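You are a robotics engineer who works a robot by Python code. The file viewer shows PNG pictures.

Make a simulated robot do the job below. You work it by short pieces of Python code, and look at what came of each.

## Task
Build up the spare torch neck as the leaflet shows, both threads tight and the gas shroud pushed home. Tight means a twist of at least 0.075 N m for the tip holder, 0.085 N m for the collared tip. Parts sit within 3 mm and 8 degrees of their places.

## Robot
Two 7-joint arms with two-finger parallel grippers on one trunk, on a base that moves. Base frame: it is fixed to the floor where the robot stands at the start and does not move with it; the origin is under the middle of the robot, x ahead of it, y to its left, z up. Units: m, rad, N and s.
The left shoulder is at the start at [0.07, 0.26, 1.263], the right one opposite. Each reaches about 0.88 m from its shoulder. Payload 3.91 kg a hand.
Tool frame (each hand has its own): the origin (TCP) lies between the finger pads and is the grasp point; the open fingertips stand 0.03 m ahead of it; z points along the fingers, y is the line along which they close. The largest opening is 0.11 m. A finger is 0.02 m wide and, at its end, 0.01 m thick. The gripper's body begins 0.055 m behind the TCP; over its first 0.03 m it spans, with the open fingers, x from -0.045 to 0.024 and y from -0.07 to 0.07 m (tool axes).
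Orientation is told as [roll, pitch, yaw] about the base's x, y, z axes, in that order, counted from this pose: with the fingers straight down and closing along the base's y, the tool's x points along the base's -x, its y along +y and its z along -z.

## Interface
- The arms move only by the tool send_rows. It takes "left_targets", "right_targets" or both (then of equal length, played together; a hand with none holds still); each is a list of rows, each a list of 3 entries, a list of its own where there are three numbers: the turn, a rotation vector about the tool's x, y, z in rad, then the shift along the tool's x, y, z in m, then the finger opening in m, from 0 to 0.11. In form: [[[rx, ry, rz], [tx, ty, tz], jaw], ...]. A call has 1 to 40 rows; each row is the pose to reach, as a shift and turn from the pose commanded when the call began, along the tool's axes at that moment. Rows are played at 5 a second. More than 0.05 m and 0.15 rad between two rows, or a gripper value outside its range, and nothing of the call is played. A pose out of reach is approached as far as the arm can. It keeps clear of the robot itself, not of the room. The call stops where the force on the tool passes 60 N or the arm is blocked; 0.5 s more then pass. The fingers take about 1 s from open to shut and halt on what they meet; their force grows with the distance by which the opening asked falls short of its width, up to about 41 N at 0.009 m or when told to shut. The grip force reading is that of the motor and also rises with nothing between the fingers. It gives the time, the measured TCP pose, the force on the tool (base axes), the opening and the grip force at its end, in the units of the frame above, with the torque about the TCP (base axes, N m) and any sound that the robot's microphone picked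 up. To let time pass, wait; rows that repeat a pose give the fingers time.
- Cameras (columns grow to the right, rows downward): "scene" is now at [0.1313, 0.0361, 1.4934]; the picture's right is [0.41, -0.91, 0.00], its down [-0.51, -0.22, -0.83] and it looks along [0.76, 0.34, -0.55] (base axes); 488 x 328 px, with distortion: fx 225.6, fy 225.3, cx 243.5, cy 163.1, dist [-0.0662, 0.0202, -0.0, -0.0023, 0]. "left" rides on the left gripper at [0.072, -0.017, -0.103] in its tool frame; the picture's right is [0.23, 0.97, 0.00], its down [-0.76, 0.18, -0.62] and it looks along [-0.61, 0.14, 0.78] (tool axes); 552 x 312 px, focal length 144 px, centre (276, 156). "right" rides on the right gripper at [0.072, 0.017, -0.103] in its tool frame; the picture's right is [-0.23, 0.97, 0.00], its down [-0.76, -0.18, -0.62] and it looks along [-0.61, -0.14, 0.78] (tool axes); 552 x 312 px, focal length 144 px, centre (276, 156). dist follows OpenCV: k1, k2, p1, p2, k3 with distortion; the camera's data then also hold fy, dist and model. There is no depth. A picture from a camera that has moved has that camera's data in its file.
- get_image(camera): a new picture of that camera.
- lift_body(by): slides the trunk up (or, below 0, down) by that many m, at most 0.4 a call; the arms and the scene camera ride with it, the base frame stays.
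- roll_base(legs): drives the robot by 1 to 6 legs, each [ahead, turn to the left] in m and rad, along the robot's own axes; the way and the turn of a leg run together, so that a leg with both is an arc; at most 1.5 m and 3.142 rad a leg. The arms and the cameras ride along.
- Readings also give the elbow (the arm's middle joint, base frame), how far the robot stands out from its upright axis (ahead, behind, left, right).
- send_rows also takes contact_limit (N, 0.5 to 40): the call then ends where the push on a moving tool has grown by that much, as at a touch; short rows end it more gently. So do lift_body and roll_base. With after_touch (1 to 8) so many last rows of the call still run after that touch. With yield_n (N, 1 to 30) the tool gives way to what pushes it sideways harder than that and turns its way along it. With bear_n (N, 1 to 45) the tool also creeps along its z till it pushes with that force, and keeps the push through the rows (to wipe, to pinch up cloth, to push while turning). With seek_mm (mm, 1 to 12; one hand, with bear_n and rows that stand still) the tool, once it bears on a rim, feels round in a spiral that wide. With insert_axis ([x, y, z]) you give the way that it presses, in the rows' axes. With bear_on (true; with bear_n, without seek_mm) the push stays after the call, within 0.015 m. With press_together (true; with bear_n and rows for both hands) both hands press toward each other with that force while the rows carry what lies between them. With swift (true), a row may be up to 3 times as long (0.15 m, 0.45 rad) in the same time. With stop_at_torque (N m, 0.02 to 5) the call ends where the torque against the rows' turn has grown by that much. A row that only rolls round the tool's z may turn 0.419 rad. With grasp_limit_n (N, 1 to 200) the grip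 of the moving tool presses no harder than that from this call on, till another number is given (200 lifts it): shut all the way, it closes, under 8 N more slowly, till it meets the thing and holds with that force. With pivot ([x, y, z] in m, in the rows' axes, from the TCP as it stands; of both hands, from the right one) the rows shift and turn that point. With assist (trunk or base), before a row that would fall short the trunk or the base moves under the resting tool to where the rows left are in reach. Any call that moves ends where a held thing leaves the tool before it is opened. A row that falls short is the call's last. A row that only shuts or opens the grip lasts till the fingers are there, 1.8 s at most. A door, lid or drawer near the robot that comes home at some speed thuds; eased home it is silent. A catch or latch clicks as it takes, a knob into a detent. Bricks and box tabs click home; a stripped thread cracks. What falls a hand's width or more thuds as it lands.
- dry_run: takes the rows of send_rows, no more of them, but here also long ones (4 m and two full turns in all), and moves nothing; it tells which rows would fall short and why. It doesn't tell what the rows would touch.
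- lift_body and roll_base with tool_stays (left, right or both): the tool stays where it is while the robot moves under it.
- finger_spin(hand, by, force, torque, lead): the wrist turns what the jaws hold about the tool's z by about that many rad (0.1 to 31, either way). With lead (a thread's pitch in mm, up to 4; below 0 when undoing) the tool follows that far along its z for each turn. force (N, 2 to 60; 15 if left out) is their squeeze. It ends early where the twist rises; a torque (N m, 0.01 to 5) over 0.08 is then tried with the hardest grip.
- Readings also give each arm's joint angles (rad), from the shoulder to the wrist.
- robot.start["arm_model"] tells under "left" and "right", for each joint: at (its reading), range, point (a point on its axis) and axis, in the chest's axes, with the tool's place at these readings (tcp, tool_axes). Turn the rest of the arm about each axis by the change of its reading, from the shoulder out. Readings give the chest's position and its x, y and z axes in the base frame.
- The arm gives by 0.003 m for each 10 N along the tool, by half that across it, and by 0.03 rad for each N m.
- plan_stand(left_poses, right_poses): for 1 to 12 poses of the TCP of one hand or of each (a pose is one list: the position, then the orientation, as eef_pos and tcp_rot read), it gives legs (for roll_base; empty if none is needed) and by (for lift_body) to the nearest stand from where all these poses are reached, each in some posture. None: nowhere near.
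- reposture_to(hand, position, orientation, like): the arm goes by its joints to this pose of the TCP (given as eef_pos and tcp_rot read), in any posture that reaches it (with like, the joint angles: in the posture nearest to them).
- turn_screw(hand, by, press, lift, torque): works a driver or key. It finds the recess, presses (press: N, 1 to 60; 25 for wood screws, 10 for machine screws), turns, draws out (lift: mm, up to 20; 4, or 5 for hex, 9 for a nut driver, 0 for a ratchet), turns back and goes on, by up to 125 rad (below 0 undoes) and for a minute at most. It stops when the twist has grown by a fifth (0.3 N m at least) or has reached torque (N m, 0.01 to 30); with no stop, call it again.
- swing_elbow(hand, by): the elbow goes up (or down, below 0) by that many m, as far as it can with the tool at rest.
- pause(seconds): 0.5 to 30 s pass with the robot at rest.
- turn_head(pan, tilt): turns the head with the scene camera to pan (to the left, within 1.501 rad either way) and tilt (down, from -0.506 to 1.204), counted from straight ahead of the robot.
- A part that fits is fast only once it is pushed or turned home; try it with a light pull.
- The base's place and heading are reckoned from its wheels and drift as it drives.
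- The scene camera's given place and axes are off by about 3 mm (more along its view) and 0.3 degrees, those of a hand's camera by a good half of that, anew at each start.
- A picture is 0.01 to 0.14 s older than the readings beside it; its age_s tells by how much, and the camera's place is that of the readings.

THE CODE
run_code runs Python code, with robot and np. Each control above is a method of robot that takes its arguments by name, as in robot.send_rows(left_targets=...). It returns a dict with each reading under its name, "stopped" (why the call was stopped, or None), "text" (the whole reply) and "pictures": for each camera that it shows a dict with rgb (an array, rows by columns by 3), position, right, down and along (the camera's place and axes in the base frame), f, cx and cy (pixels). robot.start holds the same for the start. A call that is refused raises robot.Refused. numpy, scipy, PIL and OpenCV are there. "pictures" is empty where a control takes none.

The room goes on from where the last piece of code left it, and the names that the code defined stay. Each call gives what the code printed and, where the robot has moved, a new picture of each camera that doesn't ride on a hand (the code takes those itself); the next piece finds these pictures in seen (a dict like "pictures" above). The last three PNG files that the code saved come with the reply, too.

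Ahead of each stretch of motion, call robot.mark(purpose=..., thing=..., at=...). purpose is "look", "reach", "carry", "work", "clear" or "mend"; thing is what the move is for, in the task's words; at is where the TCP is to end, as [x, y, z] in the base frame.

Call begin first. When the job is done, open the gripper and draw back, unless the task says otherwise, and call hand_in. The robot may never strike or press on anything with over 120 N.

Request:
begin()

```text
The code runs in /workdir/runs/start0.
time_s: 0.0
left_eef_pos: [0.3677, 0.5162, 1.1783]
left_tcp_rot: [0.0, -0.001, -0.001]
left_force: [0.1, 0.1, -0.1]
left_moment: [0.03, -0.03, 0.0]
left_opening: 0.1099
left_finger_force: 0.0
left_joint angles: [-0.119, 2.22, 0.101, 2.044, -1.204, 0.545, 2.222]
left_elbow: [0.1295, 0.5597, 1.4898]
right_eef_pos: [0.4538, -0.3582, 1.2359]
right_tcp_rot: [0.001, 0.001, 0.0]
right_force: [-0.2, -0.2, 0.2]
right_moment: [-0.03, 0.02, -0.01]
right_opening: 0.1102
right_finger_force: 0.0
right_joint angles: [2.522, 0.761, -2.187, 1.923, -1.459, 0.637, 2.557]
right_elbow: [0.2528, -0.502, 1.4924]
trunk travel left (down, up): [-0.773, 0.167]
robot x, y, heading: [-0.0007, 0.0017, -0.004]
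stands out: [0.507, 0.284, 0.642, 0.583]
chest position: [-0.0003, -0.0007, 1.2623]
chest axes: [[1.0, 0.0, -0.0001], [0.0, 1.0, -0.0001], [0.0001, 0.0001, 1.0]]
head pan, tilt: [0.417, 0.586]
at 0 s; pictures: scene
```

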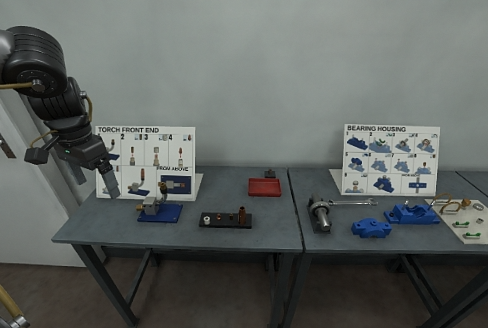

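```python
import numpy as np, cv2
from PIL import Image
print(robot.start.keys())
print(robot.start['text'])
print(robot.start['arm_model'])
def save(p,name,scale=3,crop=None):
    im=p['rgb']
    if crop: im=im[crop[1]:crop[3],crop[0]:crop[2]]
    im=cv2.resize(np.ascontiguousarray(im),None,fx=scale,fy=scale,interpolation=cv2.INTER_CUBIC)
    Image.fromarray(im).save(name)
r=robot.get_image(camera='scene'); print(r['text'])
S=r['pictures']['scene']; print({k:v for k,v in S.items() if k!='rgb'})
save(S,'s.png',6,(80,110,300,250))
L=robot.get_image(camera='left')['pictures']['left']; save(L,'l.png',2.5)
R=robot.get_image(camera='right')['pictures']['right']; save(R,'r.png',2.5)
print({k:v for k,v in L.items() if k!='rgb'})
```

```text
dict_keys(['stopped', 'text', 'time_s', 'left_eef_pos', 'left_tcp_rot', 'left_force', 'left_moment', 'left_opening', 'left_finger_force', 'left_joint angles', 'left_elbow', 'right_eef_pos', 'right_tcp_rot', 'right_force', 'right_moment', 'right_opening', 'right_finger_force', 'right_joint angles', 'right_elbow', 'trunk travel left (down, up)', 'robot x, y, heading', 'stands out', 'chest position', 'chest axes', 'head pan, tilt', 'pictures', 'arm_model'])
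time_s: 0.0
left_eef_pos: [0.3677, 0.5162, 1.1783]
left_tcp_rot: [0.0, -0.001, -0.001]
left_force: [0.1, 0.1, -0.1]
left_moment: [0.03, -0.03, 0.0]
left_opening: 0.1099
left_finger_force: 0.0
left_joint angles: [-0.119, 2.22, 0.101, 2.044, -1.204, 0.545, 2.222]
left_elbow: [0.1295, 0.5597, 1.4898]
right_eef_pos: [0.4538, -0.3582, 1.2359]
right_tcp_rot: [0.001, 0.001, 0.0]
right_force: [-0.2, -0.2, 0.2]
right_moment: [-0.03, 0.02, -0.01]
right_opening: 0.1102
right_finger_force: 0.0
right_joint angles: [2.522, 0.761, -2.187, 1.923, -1.459, 0.637, 2.557]
right_elbow: [0.2528, -0.502, 1.4924]
trunk travel left (down, up): [-0.773, 0.167]
robot x, y, heading: [-0.0007, 0.0017, -0.004]
stands out: [0.507, 0.284, 0.642, 0.583]
chest position: [-0.0003, -0.0007, 1.2623]
chest axes: [[1.0, 0.0, -0.0001], [0.0, 1.0, -0.0001], [0.0001, 0.0001, 1.0]]
head pan, tilt: [0.417, 0.586]
{'left': {'at': [-0.11816, 2.22058, 0.1014, 2.04396, -1.20375, 0.54454, 2.22111], 'range': [[-1.15192, 2.96706], [-0.40143, 2.56563], [-2.56563, 2.56563], [0.03491, 2.51327], [-1.46608, 1.46608], [-2.00713, 2.00713], [-3.00197, 3.00197]], 'point': [[0.0698, 0.1877, 0.0001], [0.0698, 0.2601, 0.0001], [0.0779, 0.3505, 0.0683], [0.1277, 0.5594, 0.2263], [0.3423, 0.4837, 0.1712], [0.3666, 0.5157, 0.1049], [0.3666, 0.5156, 0.0499]], 'axis': [[0.0, -1.0, -0.0001], [0.993, 0.0, -0.1178], [-0.0712, -0.7962, -0.6008], [0.0073, 0.6019, -0.7985], [-0.5179, -0.6808, -0.518], [-0.7958, 0.6055, -0.0002], [-0.0001, 0.0001, 1.0]], 'slides': [False, False, False, False, False, False, False], 'tcp': [0.3666, 0.5156, -0.0851], 'tool_axes': [[-1.0, 0.0001, -0.0001], [0.0001, 1.0, -0.0001], [0.0001, -0.0001, -1.0]]}, 'right': {'at': [2.52165, 0.76079, -2.18725, 1.92283, -1.45997, 0.63792, 2.55708], 'range': [[-1.15192, 2.96706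], [-0.40143, 2.56563], [-2.56563, 2.56563], [0.03491, 2.51327], [-1.46608, 1.46608], [-2.00713, 2.00713], [-3.00197, 3.00197]], 'point': [[0.0698, -0.1879, 0.0001], [0.0698, -0.2602, 0.0001], [0.1176, -0.3385, 0.067], [0.2538, -0.5028, 0.2269], [0.4146, -0.3326, 0.2248], [0.4531, -0.3581, 0.1625], [0.4531, -0.3581, 0.1075]], 'axis': [[0.0, -1.0, -0.0001], [0.814, 0.0, -0.5809], [0.4208, -0.6895, 0.5895], [-0.4326, 0.4187, 0.7985], [0.6699, -0.4434, 0.5955], [0.5518, 0.834, 0.0002], [0.0001, 0.0001, -1.0]], 'slides': [False, False, False, False, False, False, False], 'tcp': [0.4531, -0.3581, -0.0275], 'tool_axes': [[-1.0, 0.0, -0.0001], [0.0, 1.0, 0.0001], [0.0001, 0.0001, -1.0]]}}
taken
{'position': array([0.1313, 0.0361, 1.4934]), 'right': array([ 0.4052, -0.9142,  0.    ]), 'down': array([-0.5061, -0.2243, -0.8328]), 'along': array([ 0.7614,  0.3374, -0.5536]), 'f': 225.6, 'cx': 243.5, 'cy': 163.1, 'fy': 225.3, 'dist': array([-0.0662,  0.0202, -0.    , -0.0023,  0.    ]), 'model': 'radial', 'age_s': 0.034}
{'position': array([0.2945, 0.5   , 1.2806]), 'right': array([-2.268e-01,  9.740e-01, -2.000e-04]), 'down': array([0.7626, 0.1778, 0.6219]), 'along': array([ 0.6058,  0.1409, -0.783 ]), 'f': 143.9, 'cx': 276.0, 'cy': 156.0, 'age_s': 0.036}
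at 0 s; pictures: s.png, l.png, r.png
```

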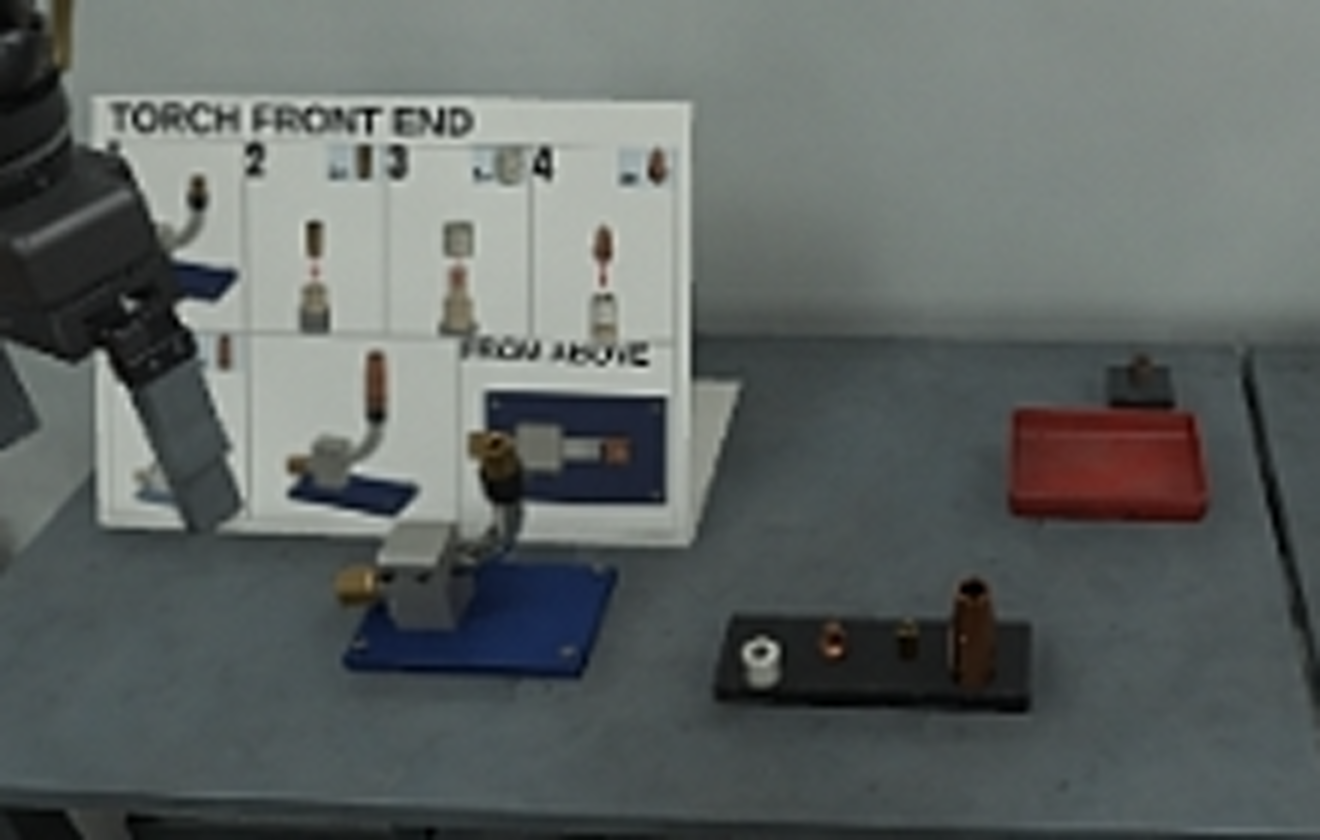

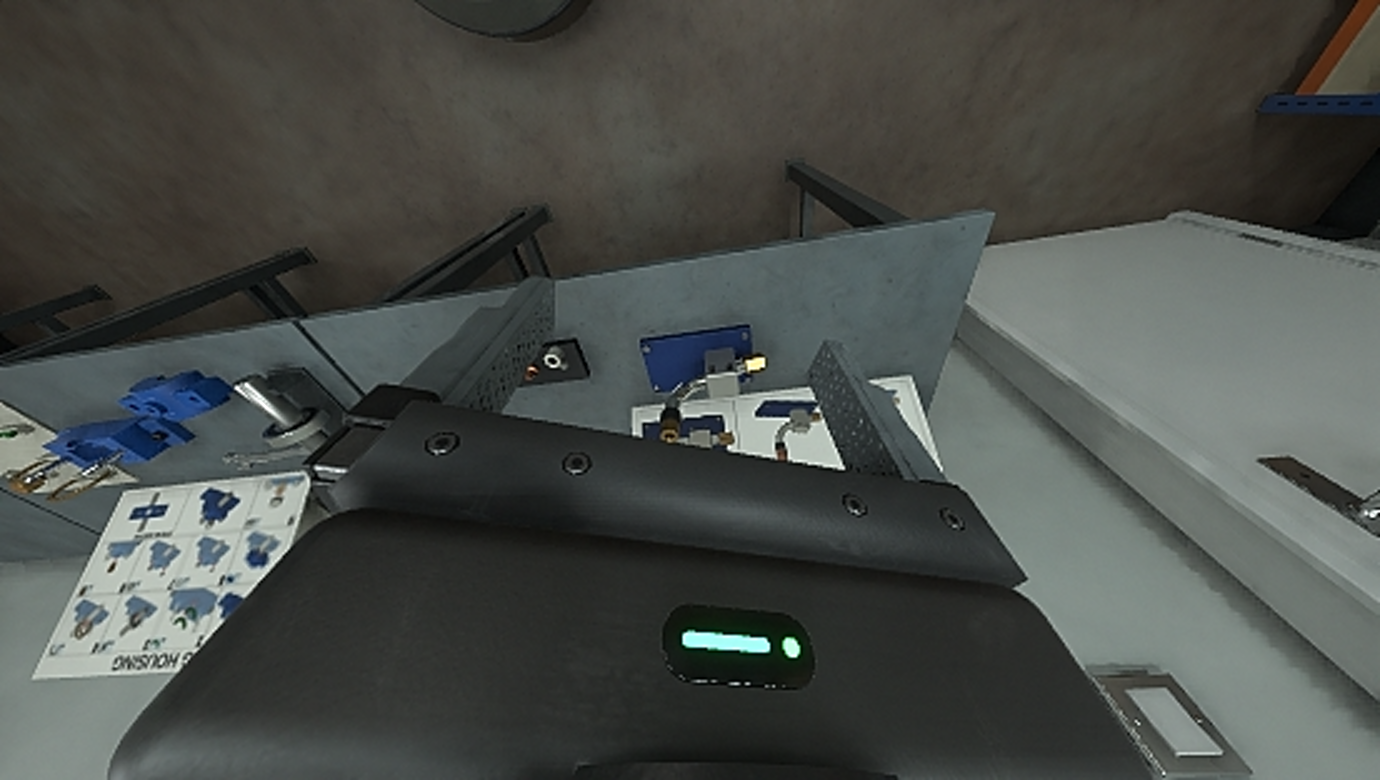

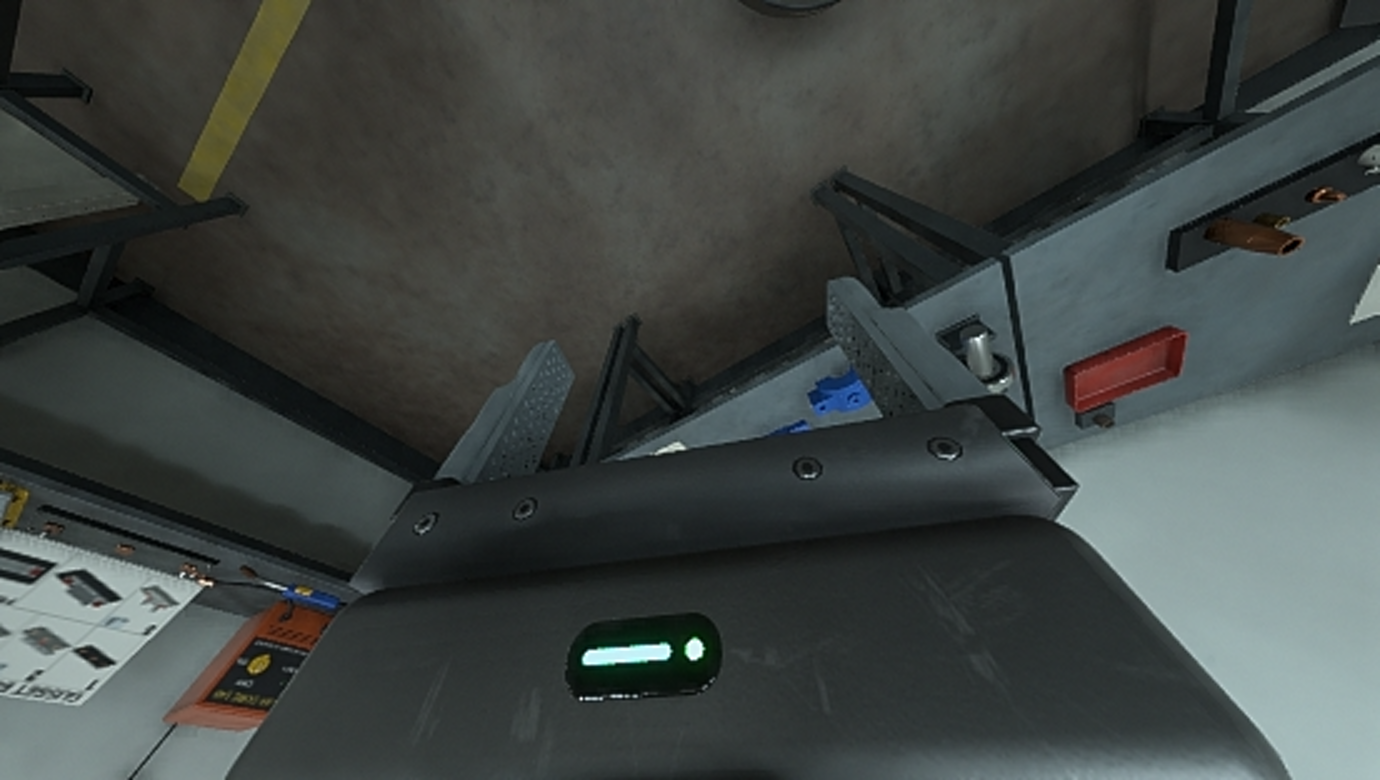

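```python
def ray(p,u,v):
    if 'dist' in p:
        K=np.array([[p['f'],0,p['cx']],[0,p.get('fy',p['f']),p['cy']],[0,0,1]])
        x,y=cv2.undistortPoints(np.array([[[u,v]]],float),K,np.array(p['dist'],float))[0,0]
    else:
        x=(u-p['cx'])/p['f']; y=(v-p['cy'])/p['f']
    d=np.array(p['along'])+x*np.array(p['right'])+y*np.array(p['down'])
    return np.array(p['position']),d/np.linalg.norm(d)
def proj(p,X):
    X=np.atleast_2d(np.array(X,float))-np.array(p['position'])
    c=np.stack([X@p['right'],X@p['down'],X@p['along']],1)
    K=np.array([[p['f'],0,p['cx']],[0,p.get('fy',p['f']),p['cy']],[0,0,1]])
    uv,_=cv2.projectPoints(c,np.zeros(3),np.zeros(3),K,np.array(p.get('dist',np.zeros(5)),float))
    return uv[:,0]
def tri(*rays):
    A=np.zeros((3,3));b=np.zeros(3)
    for o,d in rays:
        M=np.eye(3)-np.outer(d,d);A+=M;b+=M@o
    X=np.linalg.solve(A,b)
    return X,[float(np.linalg.norm(np.cross(X-o,d))) for o,d in rays]
def onz(p,u,v,z):
    o,d=ray(p,u,v); return o+d*(z-o[2])/d[2]
def avg(cam,n=8):
    ps=[robot.get_image(camera=cam)['pictures'][cam] for i in range(n)]
    p=dict(ps[-1]); p['rgb']=np.clip(np.mean([q['rgb'].astype(float) for q in ps],0)+.5,0,255).astype(np.uint8); return p
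def un(x,y,scale,crop=(0,0)): return ((x+.5)/scale-.5+crop[0],(y+.5)/scale-.5+crop[1])
np.set_printoptions(precision=4,suppress=True)
c=(80,110)
print('ring',tri(ray(S,*un(762,651,6,c)),ray(L,*un(553,360,2.5))))
print('neck',tri(ray(S,*un(494,443,6,c)),ray(L,*un(669,436,2.5))))
print('tip',tri(ray(S,*un(832,632,6,c)),ray(L,*un(531,373,2.5)),ray(R,*un(1330,197,2.5))))
print('shroud top',tri(ray(S,*un(973,587,6,c)),ray(R,*un(1293,243,2.5))))
print('table corner',tri(ray(S,51,239),ray(L,*un(993,212,2.5))))
print('plate corner',tri(ray(S,*un(345,657,6,c)),ray(L,*un(750,327,2.5))))
print('plate corner',tri(ray(S,*un(583,665,6,c)),ray(L,*un(641,340,2.5))))
S=avg('scene'); L=avg('left')
save(S,'s.png',12,(90,120,200,205))
save(L,'l.png',8,(200,110,390,200))
```

```text
ring (array([0.59  , 0.3833, 0.8855]), [0.0007563890730029735, 0.0007563890730029529])
neck (array([0.5728, 0.5406, 1.0054]), [0.0007590780631969219, 0.0007590780631967543])
tip (array([0.6263, 0.3532, 0.8779]), [0.0032373282424230762, 0.0019901983549572276, 0.0023099557755730743])
shroud top (array([0.6461, 0.2709, 0.931 ]), [0.0008388455113195346, 0.0008388455113197075])
table corner (array([0.3055, 0.8461, 0.85  ]), [0.00399486770401776, 0.003994867704017681])
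plate corner (array([0.4932, 0.6247, 0.8678]), [0.0014300802304225088, 0.0014300802304227057])
plate corner (array([0.5509, 0.4908, 0.8612]), [0.0010971428592466566, 0.0010971428592466011])
at 0 s; pictures: s.png, l.png
```

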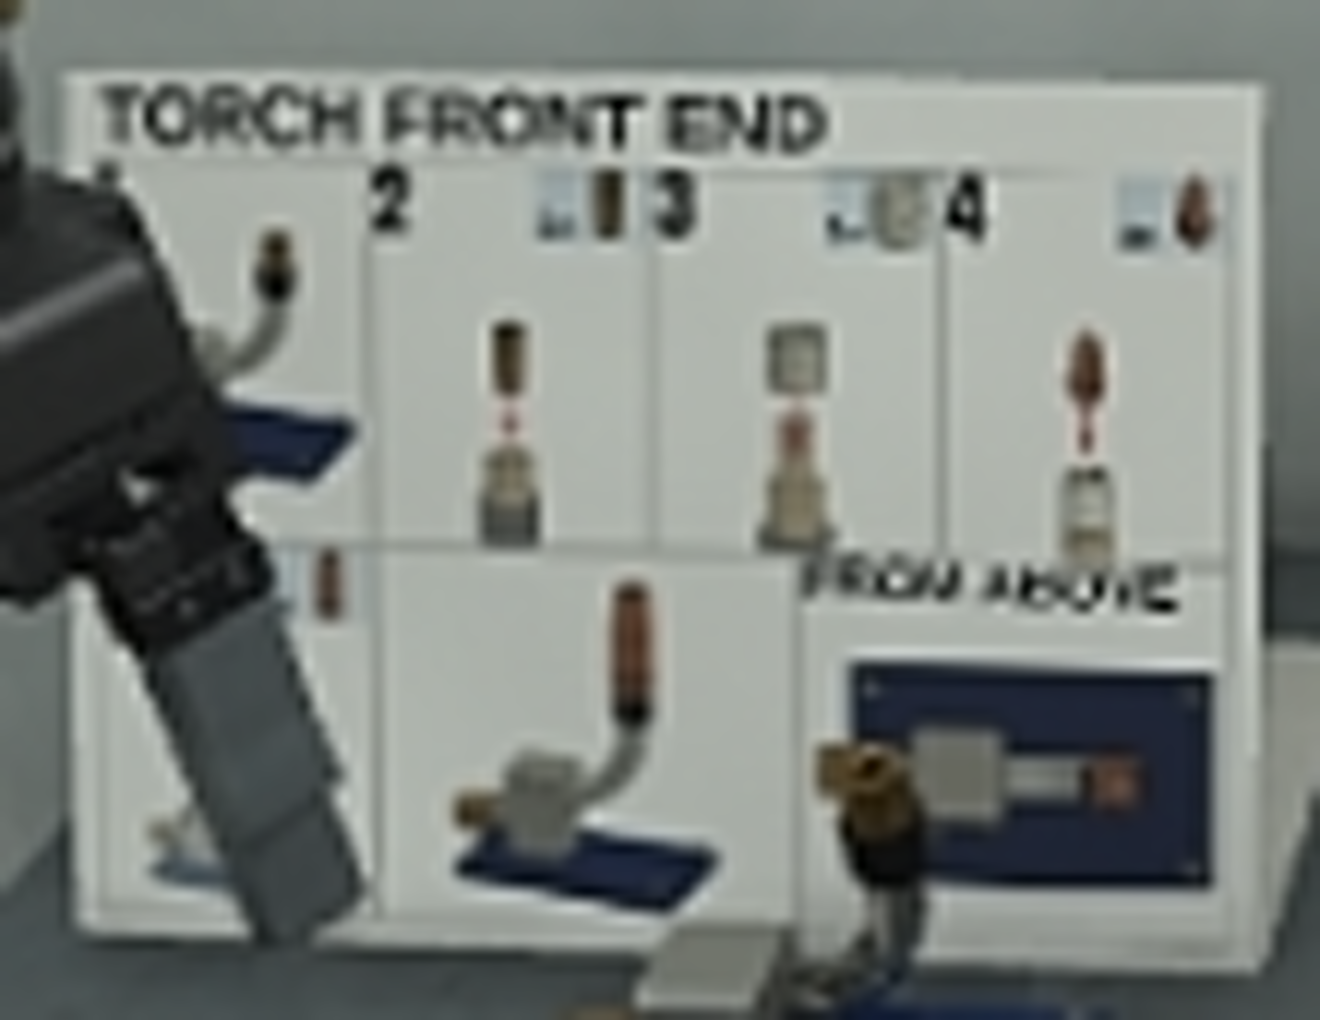

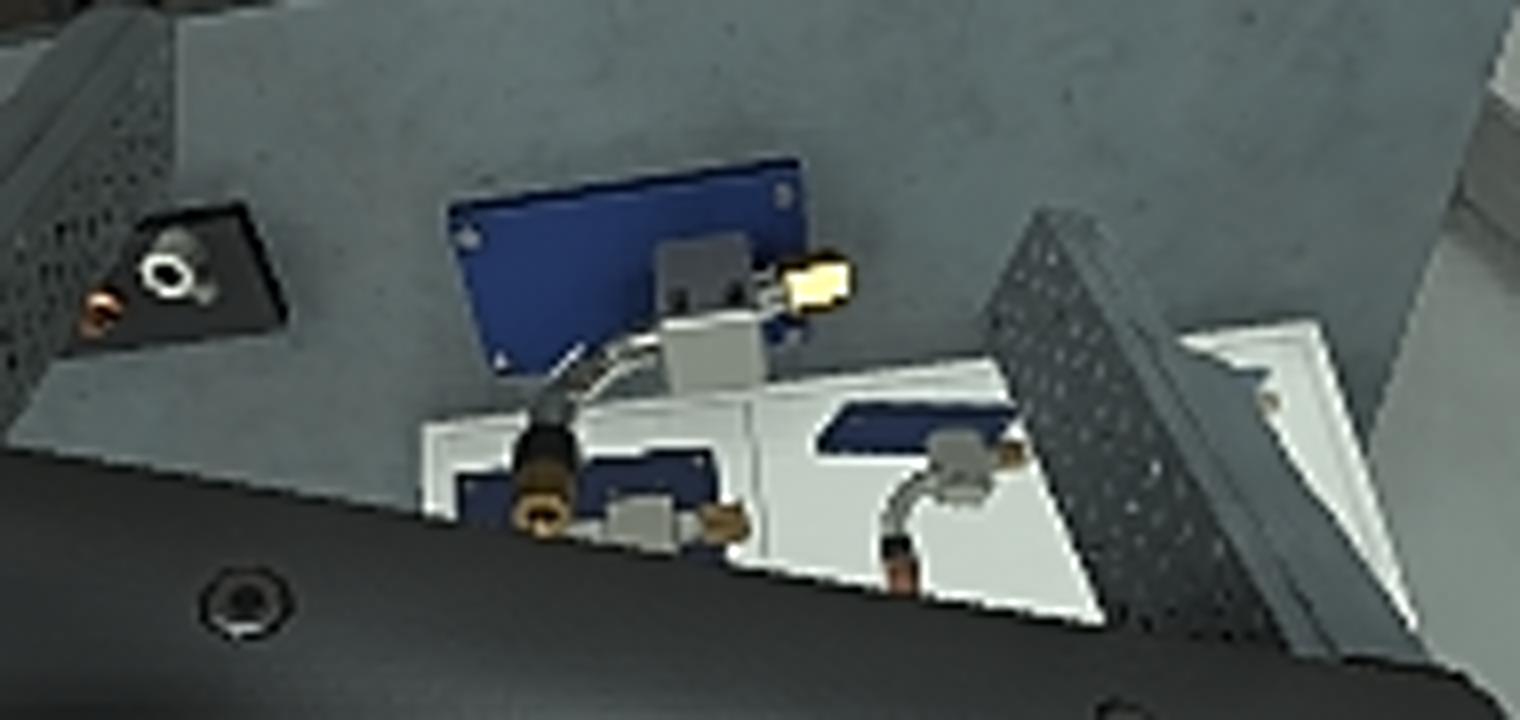

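```python
R=avg('right')
def save(p,name,scale=3,crop=None,gamma=1.0,rot=False):
    im=p['rgb']
    if crop: im=im[crop[1]:crop[3],crop[0]:crop[2]]
    im=(255*(im/255.)**gamma).astype(np.uint8)
    im=cv2.resize(np.ascontiguousarray(im),None,fx=scale,fy=scale,interpolation=cv2.INTER_CUBIC)
    if rot: im=im[::-1,::-1]
    Image.fromarray(im).save(name)
save(S,'s.png',14,(192,160,292,235),0.7)
save(R,'r.png',10,(420,50,552,180),0.7)
S0,L0,R0=S,L,R
for n,(u,v) in dict(fl=(51,239),fr=(302,249),br=(287,168),lb=(96,197),rb=(194,201),rbb=(203,173)).items(): print(n,onz(S,u,v,0.85))
```

```text
fl [0.3024 0.8493 0.85  ]
fr [0.6252 0.0431 0.85  ]
br [1.0639 0.2111 0.85  ]
lb [0.5205 0.8984 0.85  ]
rb [0.6751 0.5002 0.85  ]
rbb [0.8576 0.5722 0.85  ]
at 0 s; pictures: s.png, r.png
```

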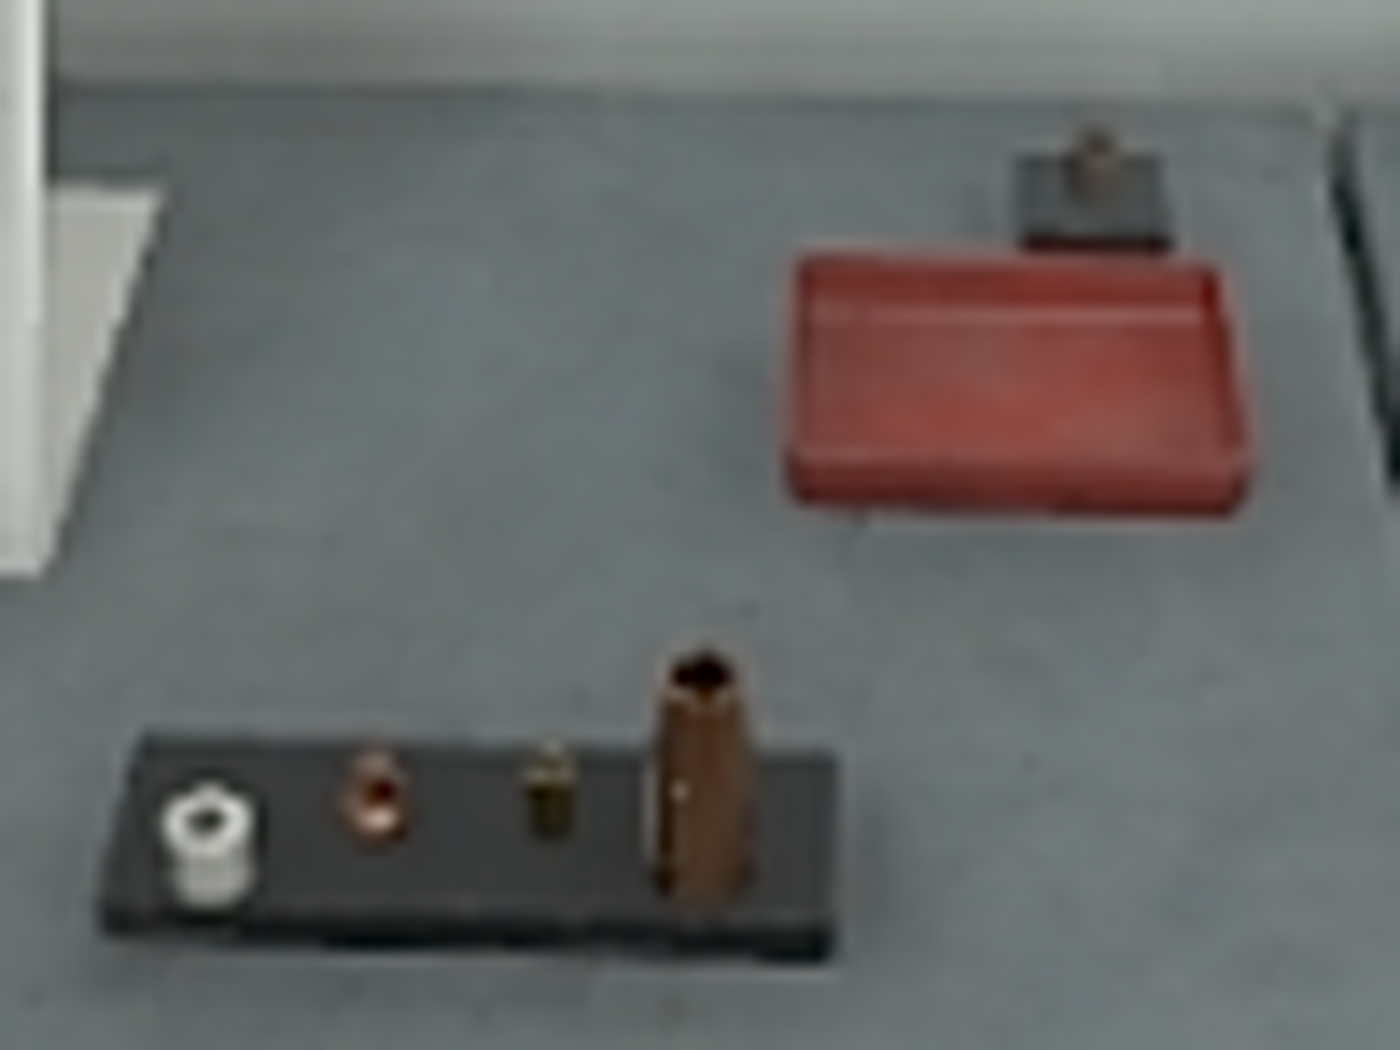

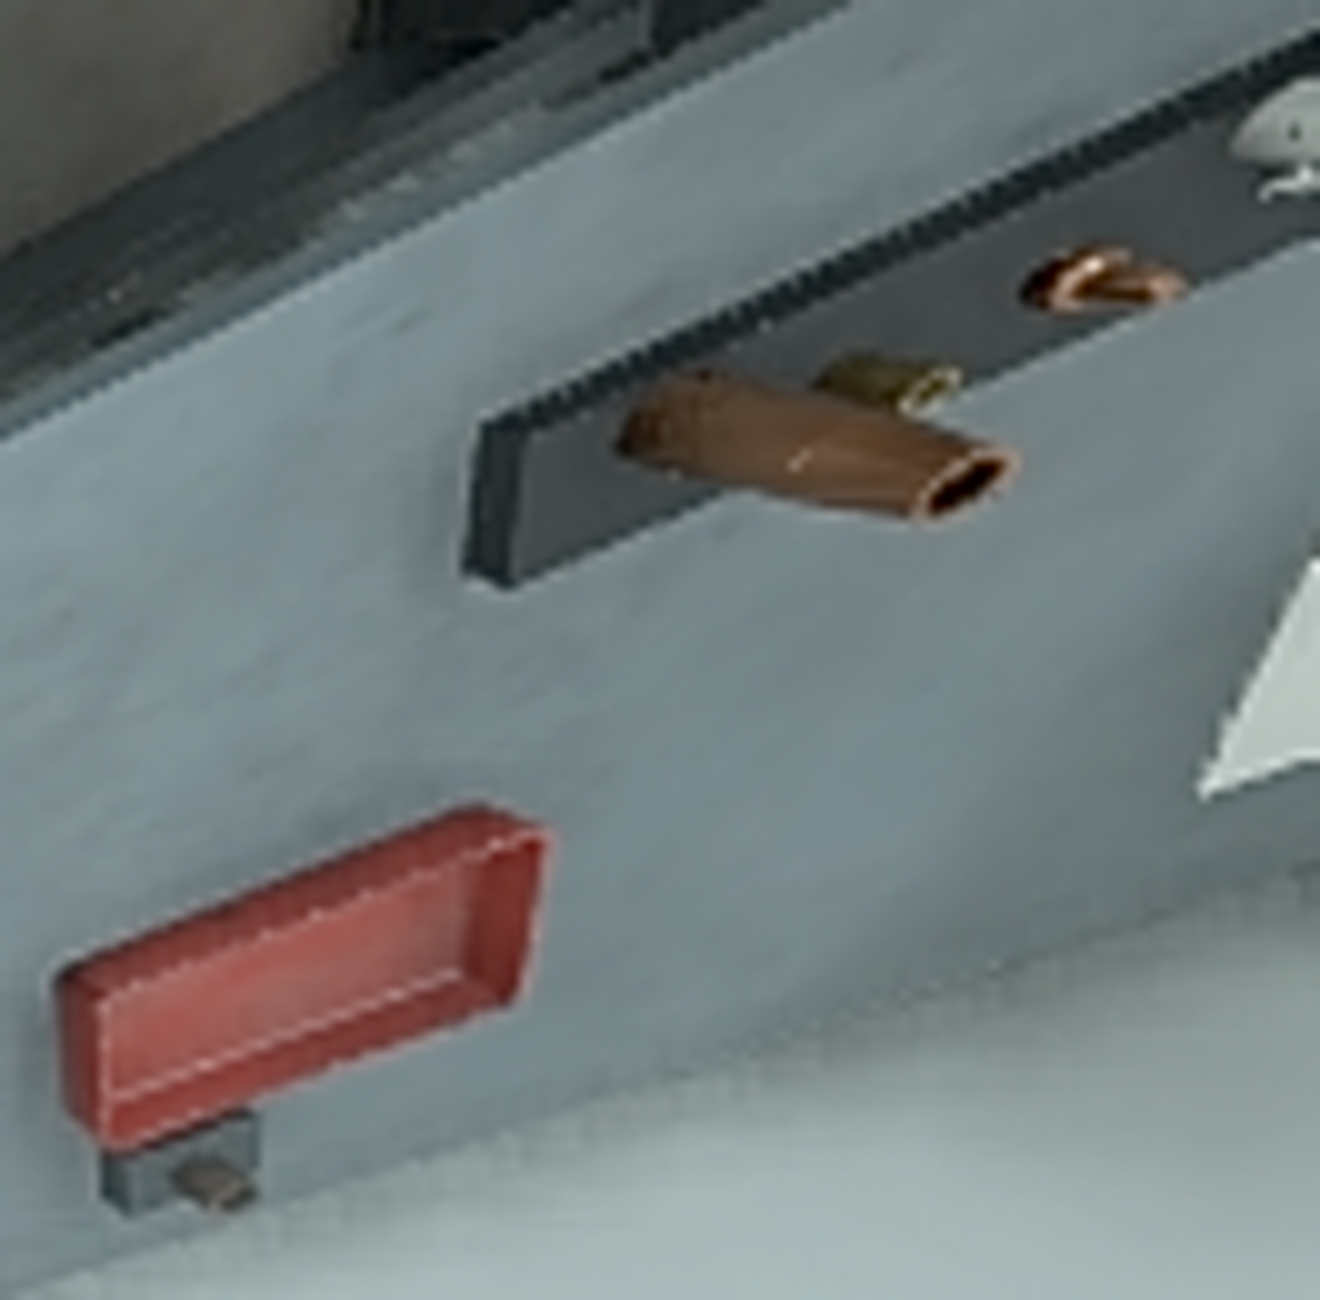

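```python
from scipy.spatial.transform import Rotation as Ro, Slerp
from scipy.interpolate import CubicSpline, PchipInterpolator
RD=np.diag([-1.,1,-1])
def Rm(rpy): return Ro.from_euler('xyz',rpy).as_matrix()@RD
st=robot.start
def pose(h='left'): return np.array(st[h+'_eef_pos'],float),Rm(st[h+'_tcp_rot'])
def show(r,h='left'):
    print('t',r['time_s'],'stopped',r['stopped'])
    for k in ['eef_pos','tcp_rot','force','moment','opening','finger_force','joint angles','elbow']: print(' ',k,r.get(h+'_'+k))
def rel(P,Rt,jaw,base=None):
    p,R=base if base else pose()
    return [Ro.from_matrix(R.T@Rt).as_rotvec().tolist(),(R.T@(np.array(P)-p)).tolist(),float(jaw)]
def path(pts,rpy,jaw,jaw0=None,step=0.03,rstep=0.1,nmin=3,turn_by=1.0):
    # smooth (Bezier) path from the present pose; pts = control points, the last is the goal
    p,R=pose(); C=np.array([p]+[np.array(q,float) for q in pts])
    from scipy.special import comb
    t=np.linspace(0,1,400);m=len(C)-1
    B=sum(comb(m,i)*((1-t)**(m-i)*t**i)[:,None]*C[i] for i in range(m+1))
    s=np.r_[0,np.cumsum(np.linalg.norm(np.diff(B,axis=0),axis=1))]
    rv=Ro.from_matrix(R.T@Rm(rpy)).as_rotvec()
    n=int(max(nmin,np.ceil(s[-1]/step),np.ceil(np.linalg.norm(rv)/rstep/turn_by)))
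    rows=[]
    for i in range(1,n+1):
        u=i/n; e=0.3*u+0.7*(3*u*u-2*u**3)
        P=np.array([np.interp(e*s[-1],s,B[:,k]) for k in range(3)])
        j=jaw if jaw0 is None else jaw0+(jaw-jaw0)*e
        rows.append([(rv*min(1,e/turn_by)).tolist(),(R.T@(P-p)).tolist(),float(np.clip(j,0,0.11))])
    return rows
def go(rows,**kw):
    global st
    r=robot.send_rows(left_targets=rows,**kw); st=r; print(r['text']); return r
cs=(192,160);cr=(420,50)
print('holder top',tri(ray(S,*un(550,765,14,cs)),ray(R,*un(932,388,10,cr))))
print('shroud top',tri(ray(S,*un(702,672,14,cs)),ray(R,*un(965,483,10,cr))))
print('tip top',tri(ray(S,*un(372,760,14,cs)),ray(R,*un(1165,290,10,cr))))
print('rack corner',tri(ray(S,*un(835,925,14,cs)),ray(R,*un(528,428,10,cr))))
for P in [(0.645,0.313,0.9),(0.573,0.541,1.06)]:
  for yaw in [0.85,-1.0]:
    print(P,yaw,robot.dry_run(left_targets=path([P],[0,0,yaw],0.04))['text'])
```

```text
holder top (array([0.6457, 0.3148, 0.8804]), [3.34994131741765e-06, 3.3499413173421545e-06])
shroud top (array([0.6486, 0.2722, 0.9291]), [0.00021979336599396688, 0.00021979336599397523])
tip top (array([0.6288, 0.3585, 0.8805]), [0.0005322533149135455, 0.0005322533149134583])
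rack corner (array([0.6444, 0.233 , 0.8574]), [0.00016333043111992792, 0.00016333043112000314])
(0.645, 0.313, 0.9) 0.85 left hand would fall short: row 10, 11, 12, 13, 14, 15 (row 10: joint 1, 7 at its end (1 is at the shoulder); short by 0.029 m and 0.052 rad; another posture of the arm reaches the last pose; with assist the robot looks for a place from which the rows are in reach)
(0.645, 0.313, 0.9) -1.0 left hand would fall short: row 11, 12, 13, 14, 15 (row 11: joint 1, 2 at its end (1 is at the shoulder); short by 0.033 m and 0.07 rad; another posture of the arm reaches the last pose; with assist the robot looks for a place from which the rows are in reach)
(0.573, 0.541, 1.06) 0.85 every row is in reach
(0.573, 0.541, 1.06) -1.0 every row is in reach
at 0 s; pictures: scene
```

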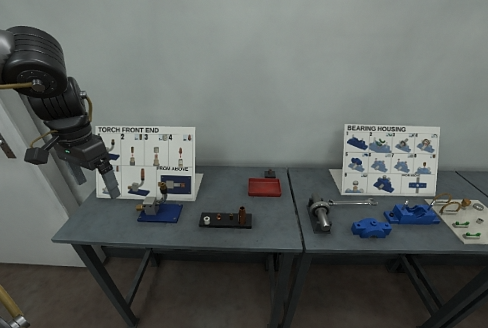

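```python
from scipy.optimize import least_squares
AM=robot.start['arm_model']
def fk(q,h='left',chest=None,full=False):
    m=AM[h]; Rr=np.eye(3);t=np.zeros(3);pts=[]
    for i in range(7):
        a=np.array(m['axis'][i]);a/=np.linalg.norm(a);p=np.array(m['point'][i])
        pts.append(Rr@p+t)
        Ri=Ro.from_rotvec(a*(q[i]-m['at'][i])).as_matrix()
        t=t+Rr@(p-Ri@p);Rr=Rr@Ri
    c=np.array(st['chest position'] if chest is None else chest)
    P=Rr@np.array(m['tcp'])+t+c; Rt=Rr@np.array(m['tool_axes']).T
    return (P,Rt,np.array(pts)+c) if full else (P,Rt)
def iks(P,yaw,h='left',chest=None,n=30):
    rg=np.array(AM[h]['range']);out=[];rng=np.random.default_rng(0)
    mid=rg.mean(1);half=(rg[:,1]-rg[:,0])/2
    def f(q):
        p,R=fk(q,h,chest); return np.r_[(p-P)*100,Ro.from_matrix(R.T@Rm([0,0,yaw])).as_rotvec()*30,0.5*((q-mid)/half)**3]
    for k in range(n):
        s=least_squares(f,rng.uniform(rg[:,0],rg[:,1]),bounds=(rg[:,0],rg[:,1]),max_nfev=150)
        if np.abs(s.fun[:6]).max()<0.1 and not any(np.abs(s.x-o[1]).max()<0.3 for o in out): out.append((s.cost,s.x,fk(s.x,h,chest,True)[2][3]))
    return sorted(out,key=lambda x:x[0])
for dz in [0,-0.12,-0.2]:
  for P in [(0.645,0.313,0.9),(0.573,0.541,1.05),(0.573,0.541,1.13)]:
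    print(dz,P)
    for o in iks(np.array(P),0.0,chest=[0,0,1.2623+dz],n=8)[:3]: print('   ',round(o[0],3),o[1].round(2),o[2].round(2))
print(robot.plan_stand(left_poses=[[0.645,0.313,0.9,0,0,0.8],[0.573,0.541,1.05,0,0,0.8],[0.573,0.541,1.13,0,0,0.8]]))
```

```text
0 (0.645, 0.313, 0.9)
    0.084 [ 1.55  0.4  -2.01  0.96 -1.19  0.24  2.18] [0.43 0.38 1.24]
    0.15 [ 1.56 -0.21  2.05  0.97  1.16  0.26 -2.38] [0.45 0.21 1.25]
0 (0.573, 0.541, 1.05)
    0.135 [ 1.98  0.8  -2.31  1.12 -1.29  0.44  1.84] [0.33 0.52 1.35]
    0.177 [-1.01  2.44  0.39  1.24 -0.93  0.64  2.07] [0.34 0.5  1.4 ]
    0.183 [ 1.88  0.17  2.02  1.15  1.23  0.49 -2.9 ] [0.42 0.35 1.36]
0 (0.573, 0.541, 1.13)
    0.174 [-0.87  2.5   0.33  1.2  -1.02  0.78  2.  ] [0.33 0.48 1.44]
    0.187 [ 2.06  0.19  2.07  1.13  1.23  0.68 -2.89] [0.4  0.36 1.42]
    0.19 [ 2.16  0.72 -2.48  1.08 -1.35  0.61  1.8 ] [0.33 0.5  1.41]
-0.12 (0.645, 0.313, 0.9)
    0.115 [ 1.84  0.41 -2.18  1.13 -1.22  0.43  2.29] [0.42 0.39 1.22]
    0.18 [ 1.85 -0.22  2.19  1.15  1.16  0.47 -2.51] [0.44 0.2  1.23]
-0.12 (0.573, 0.541, 1.05)
    0.188 [ 2.14  0.22  2.12  1.09  1.23  0.8  -2.86] [0.38 0.37 1.33]
    0.228 [ 2.23  0.66 -2.57  1.02 -1.39  0.71  1.74] [0.33 0.48 1.31]
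-0.12 (0.573, 0.541, 1.13)
    0.199 [ 2.3   0.31  2.3   0.94  1.22  1.11 -2.75] [0.35 0.4  1.36]
-0.2 (0.645, 0.313, 0.9)
    0.139 [ 2.01  0.36 -2.29  1.13 -1.24  0.6   2.29] [0.41 0.37 1.2 ]
    0.189 [ 2.01 -0.19  2.26  1.15  1.19  0.63 -2.5 ] [0.42 0.21 1.2 ]
-0.2 (0.573, 0.541, 1.05)
    0.199 [ 2.3   0.31  2.3   0.94  1.22  1.11 -2.75] [0.35 0.4  1.28]
-0.2 (0.573, 0.541, 1.13)
    0.302 [ 2.16  0.25  2.57  0.51 -1.3   1.93  1.33] [0.39 0.37 1.24]
    0.353 [-0.85  2.57 -0.09  0.53  1.29  1.88 -2.37] [0.33 0.47 1.25]
{'stopped': None, 'text': 'legs: [[0.075, 0.0]]\nby: 0.0', 'legs': [[0.075, 0.0]], 'by': 0.0, 'pictures': {}}
at 0 s; pictures: scene
```

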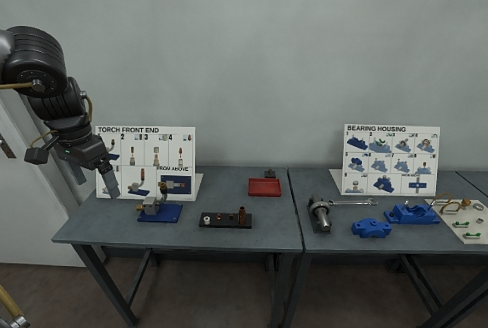

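```python
e=np.array([0.3717,-0.9284,0]); nrm=np.array([0.9284,0.3717,0])
for b,(u,v) in [((0.6751,0.5002,.85),un(1263,85,12,(90,120))),((0.5205,0.8984,.85),un(63,72,12,(90,120)))]:
    o,d=ray(S,u,v); t=(np.array(b)-o)@e/(d@e); X=o+t*d; print(X,(X-b)@nrm)
# door foot in the left camera
for q in [(965,248),(1170,214),(1290,238),(1262,103),(1380,232)]: print('floor pt',onz(L,*un(*q,2.5),0))
for th,s in [(0.85,0.2),(0.95,0.2)]:
  B=np.array([s*np.cos(th-0.1),s*np.sin(th-0.1),0]); Rb=Ro.from_euler('z',th).as_matrix()
  print('stand',B,0.596-B@nrm)
  for P in [(0.645,0.313,0.9),(0.59,0.383,0.9),(0.573,0.541,1.04),(0.573,0.541,1.14)]:
    Pl=Rb.T@(np.array(P)-B); print(Pl)
    for o in iks(Pl,1.3-th,'right',chest=[0,0,1.2623],n=6)[:2]: print('   ',round(o[0],3),o[1].round(2),o[2].round(2))
```

```text
[0.8232 0.5595 1.1106] 0.15950099211882254
[0.6639 0.9558 1.1121] 0.15447978271313786
floor pt [0.4565 1.5107 0.    ]
floor pt [0.211  2.0891 0.    ]
floor pt [0.1774 2.5636 0.    ]
floor pt [-0.0698  2.0451  0.    ]
floor pt [0.0944 2.8347 0.    ]
stand [0.1463 0.1363 0.    ] 0.40946698540737425
[ 0.4618 -0.258   0.9   ]
[ 0.4781 -0.1705  0.9   ]
    0.108 [ 1.63  0.38 -2.04  1.85 -1.13 -0.07  2.56] [ 0.43 -0.38  1.27]
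[ 0.5856 -0.0535  1.04  ]
    0.122 [ 1.9   0.   -2.07  1.3  -1.17  0.44  2.43] [ 0.43 -0.23  1.37]
[ 0.5856 -0.0535  1.14  ]
    0.134 [ 2.11 -0.03 -2.13  1.28 -1.17  0.68  2.41] [ 0.4  -0.22  1.44]
stand [0.132  0.1503 0.    ] 0.4176041441539471
[ 0.4308 -0.3226  0.9   ]
    0.267 [ 1.86 -0.29  2.47  2.07  0.72 -0.1   2.76] [ 0.43 -0.17  1.34]
[ 0.4557 -0.2372  0.9   ]
[ 0.5744 -0.1314  1.04  ]
    0.116 [ 1.92  0.2  -2.08  1.5  -1.16  0.37  2.51] [ 0.43 -0.31  1.38]
[ 0.5744 -0.1314  1.14  ]
    0.127 [ 2.14  0.17 -2.13  1.48 -1.17  0.6   2.49] [ 0.4  -0.3   1.45]
at 0 s; pictures: none, as the robot has not moved
```

```python
robot.mark(purpose='reach',thing='tip holder',at=[0.724,0.308,1.236])
r=robot.roll_base(legs=[[0.22,1.03]]); st=r; print(r['text'])
robot.mark(purpose='look',thing='leaflet and torch neck',at=list(st['right_eef_pos']))
r=robot.turn_head(pan=-0.15,tilt=0.75); st=r; print(r['text'])
S=avg('scene');R=avg('right');L=avg('left')
S1,R1,L1=S,R,L
save(S,'s.png',3);save(R,'r.png',2.5);save(L,'l.png',2.5)
```

```text
time_s: 3.5
left_eef_pos: [-0.0753, 0.6843, 1.1775]
left_tcp_rot: [-0.001, 0.001, 1.044]
left_force: [-0.4, 0.0, -0.4]
left_moment: [-0.02, 0.0, -0.02]
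left_opening: 0.1099
left_finger_force: 0.0
left_joint angles: [-0.117, 2.222, 0.101, 2.044, -1.204, 0.546, 2.22]
left_elbow: [-0.2301, 0.4977, 1.49]
right_eef_pos: [0.7244, 0.3187, 1.2351]
right_tcp_rot: [0.0, -0.001, 1.044]
right_force: [0.4, 1.0, 0.3]
right_moment: [0.02, 0.01, 0.03]
right_opening: 0.1102
right_finger_force: 0.0
right_joint angles: [2.52, 0.761, -2.185, 1.923, -1.461, 0.637, 2.557]
right_elbow: [0.7494, 0.0748, 1.493]
trunk travel left (down, up): [-0.773, 0.167]
robot x, y, heading: [0.1879, 0.1066, 1.043]
stands out: [0.507, 0.284, 0.643, 0.583]
chest position: [0.1874, 0.1086, 1.2639]
chest axes: [[0.5027, 0.8645, -0.0004], [-0.8645, 0.5027, -0.0006], [-0.0003, 0.0007, 1.0]]
head pan, tilt: [0.417, 0.586]
time_s: 4.9
left_eef_pos: [-0.0751, 0.6826, 1.1775]
left_tcp_rot: [-0.001, 0.001, 1.044]
left_force: [-0.4, -0.1, -0.3]
left_moment: [0.02, 0.0, -0.05]
left_opening: 0.1099
left_finger_force: 0.1
left_joint angles: [-0.117, 2.222, 0.101, 2.044, -1.204, 0.546, 2.22]
left_elbow: [-0.2336, 0.4964, 1.4909]
right_eef_pos: [0.7234, 0.3192, 1.2344]
right_tcp_rot: [0.0, -0.001, 1.044]
right_force: [-0.4, 0.1, 0.0]
right_moment: [-0.01, 0.04, -0.02]
right_opening: 0.1102
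right_finger_force: 0.1
right_joint angles: [2.52, 0.761, -2.185, 1.923, -1.461, 0.637, 2.557]
right_elbow: [0.7494, 0.0748, 1.493]
trunk travel left (down, up): [-0.773, 0.167]
robot x, y, heading: [0.1879, 0.1066, 1.043]
stands out: [0.507, 0.284, 0.642, 0.583]
chest position: [0.1868, 0.1074, 1.2629]
chest axes: [[0.5025, 0.8646, -0.0001], [-0.8646, 0.5025, 0.0], [0.0, 0.0001, 1.0]]
head pan, tilt: [-0.148, 0.75]
at 5 s; pictures: scene, s.png, r.png, l.png
```

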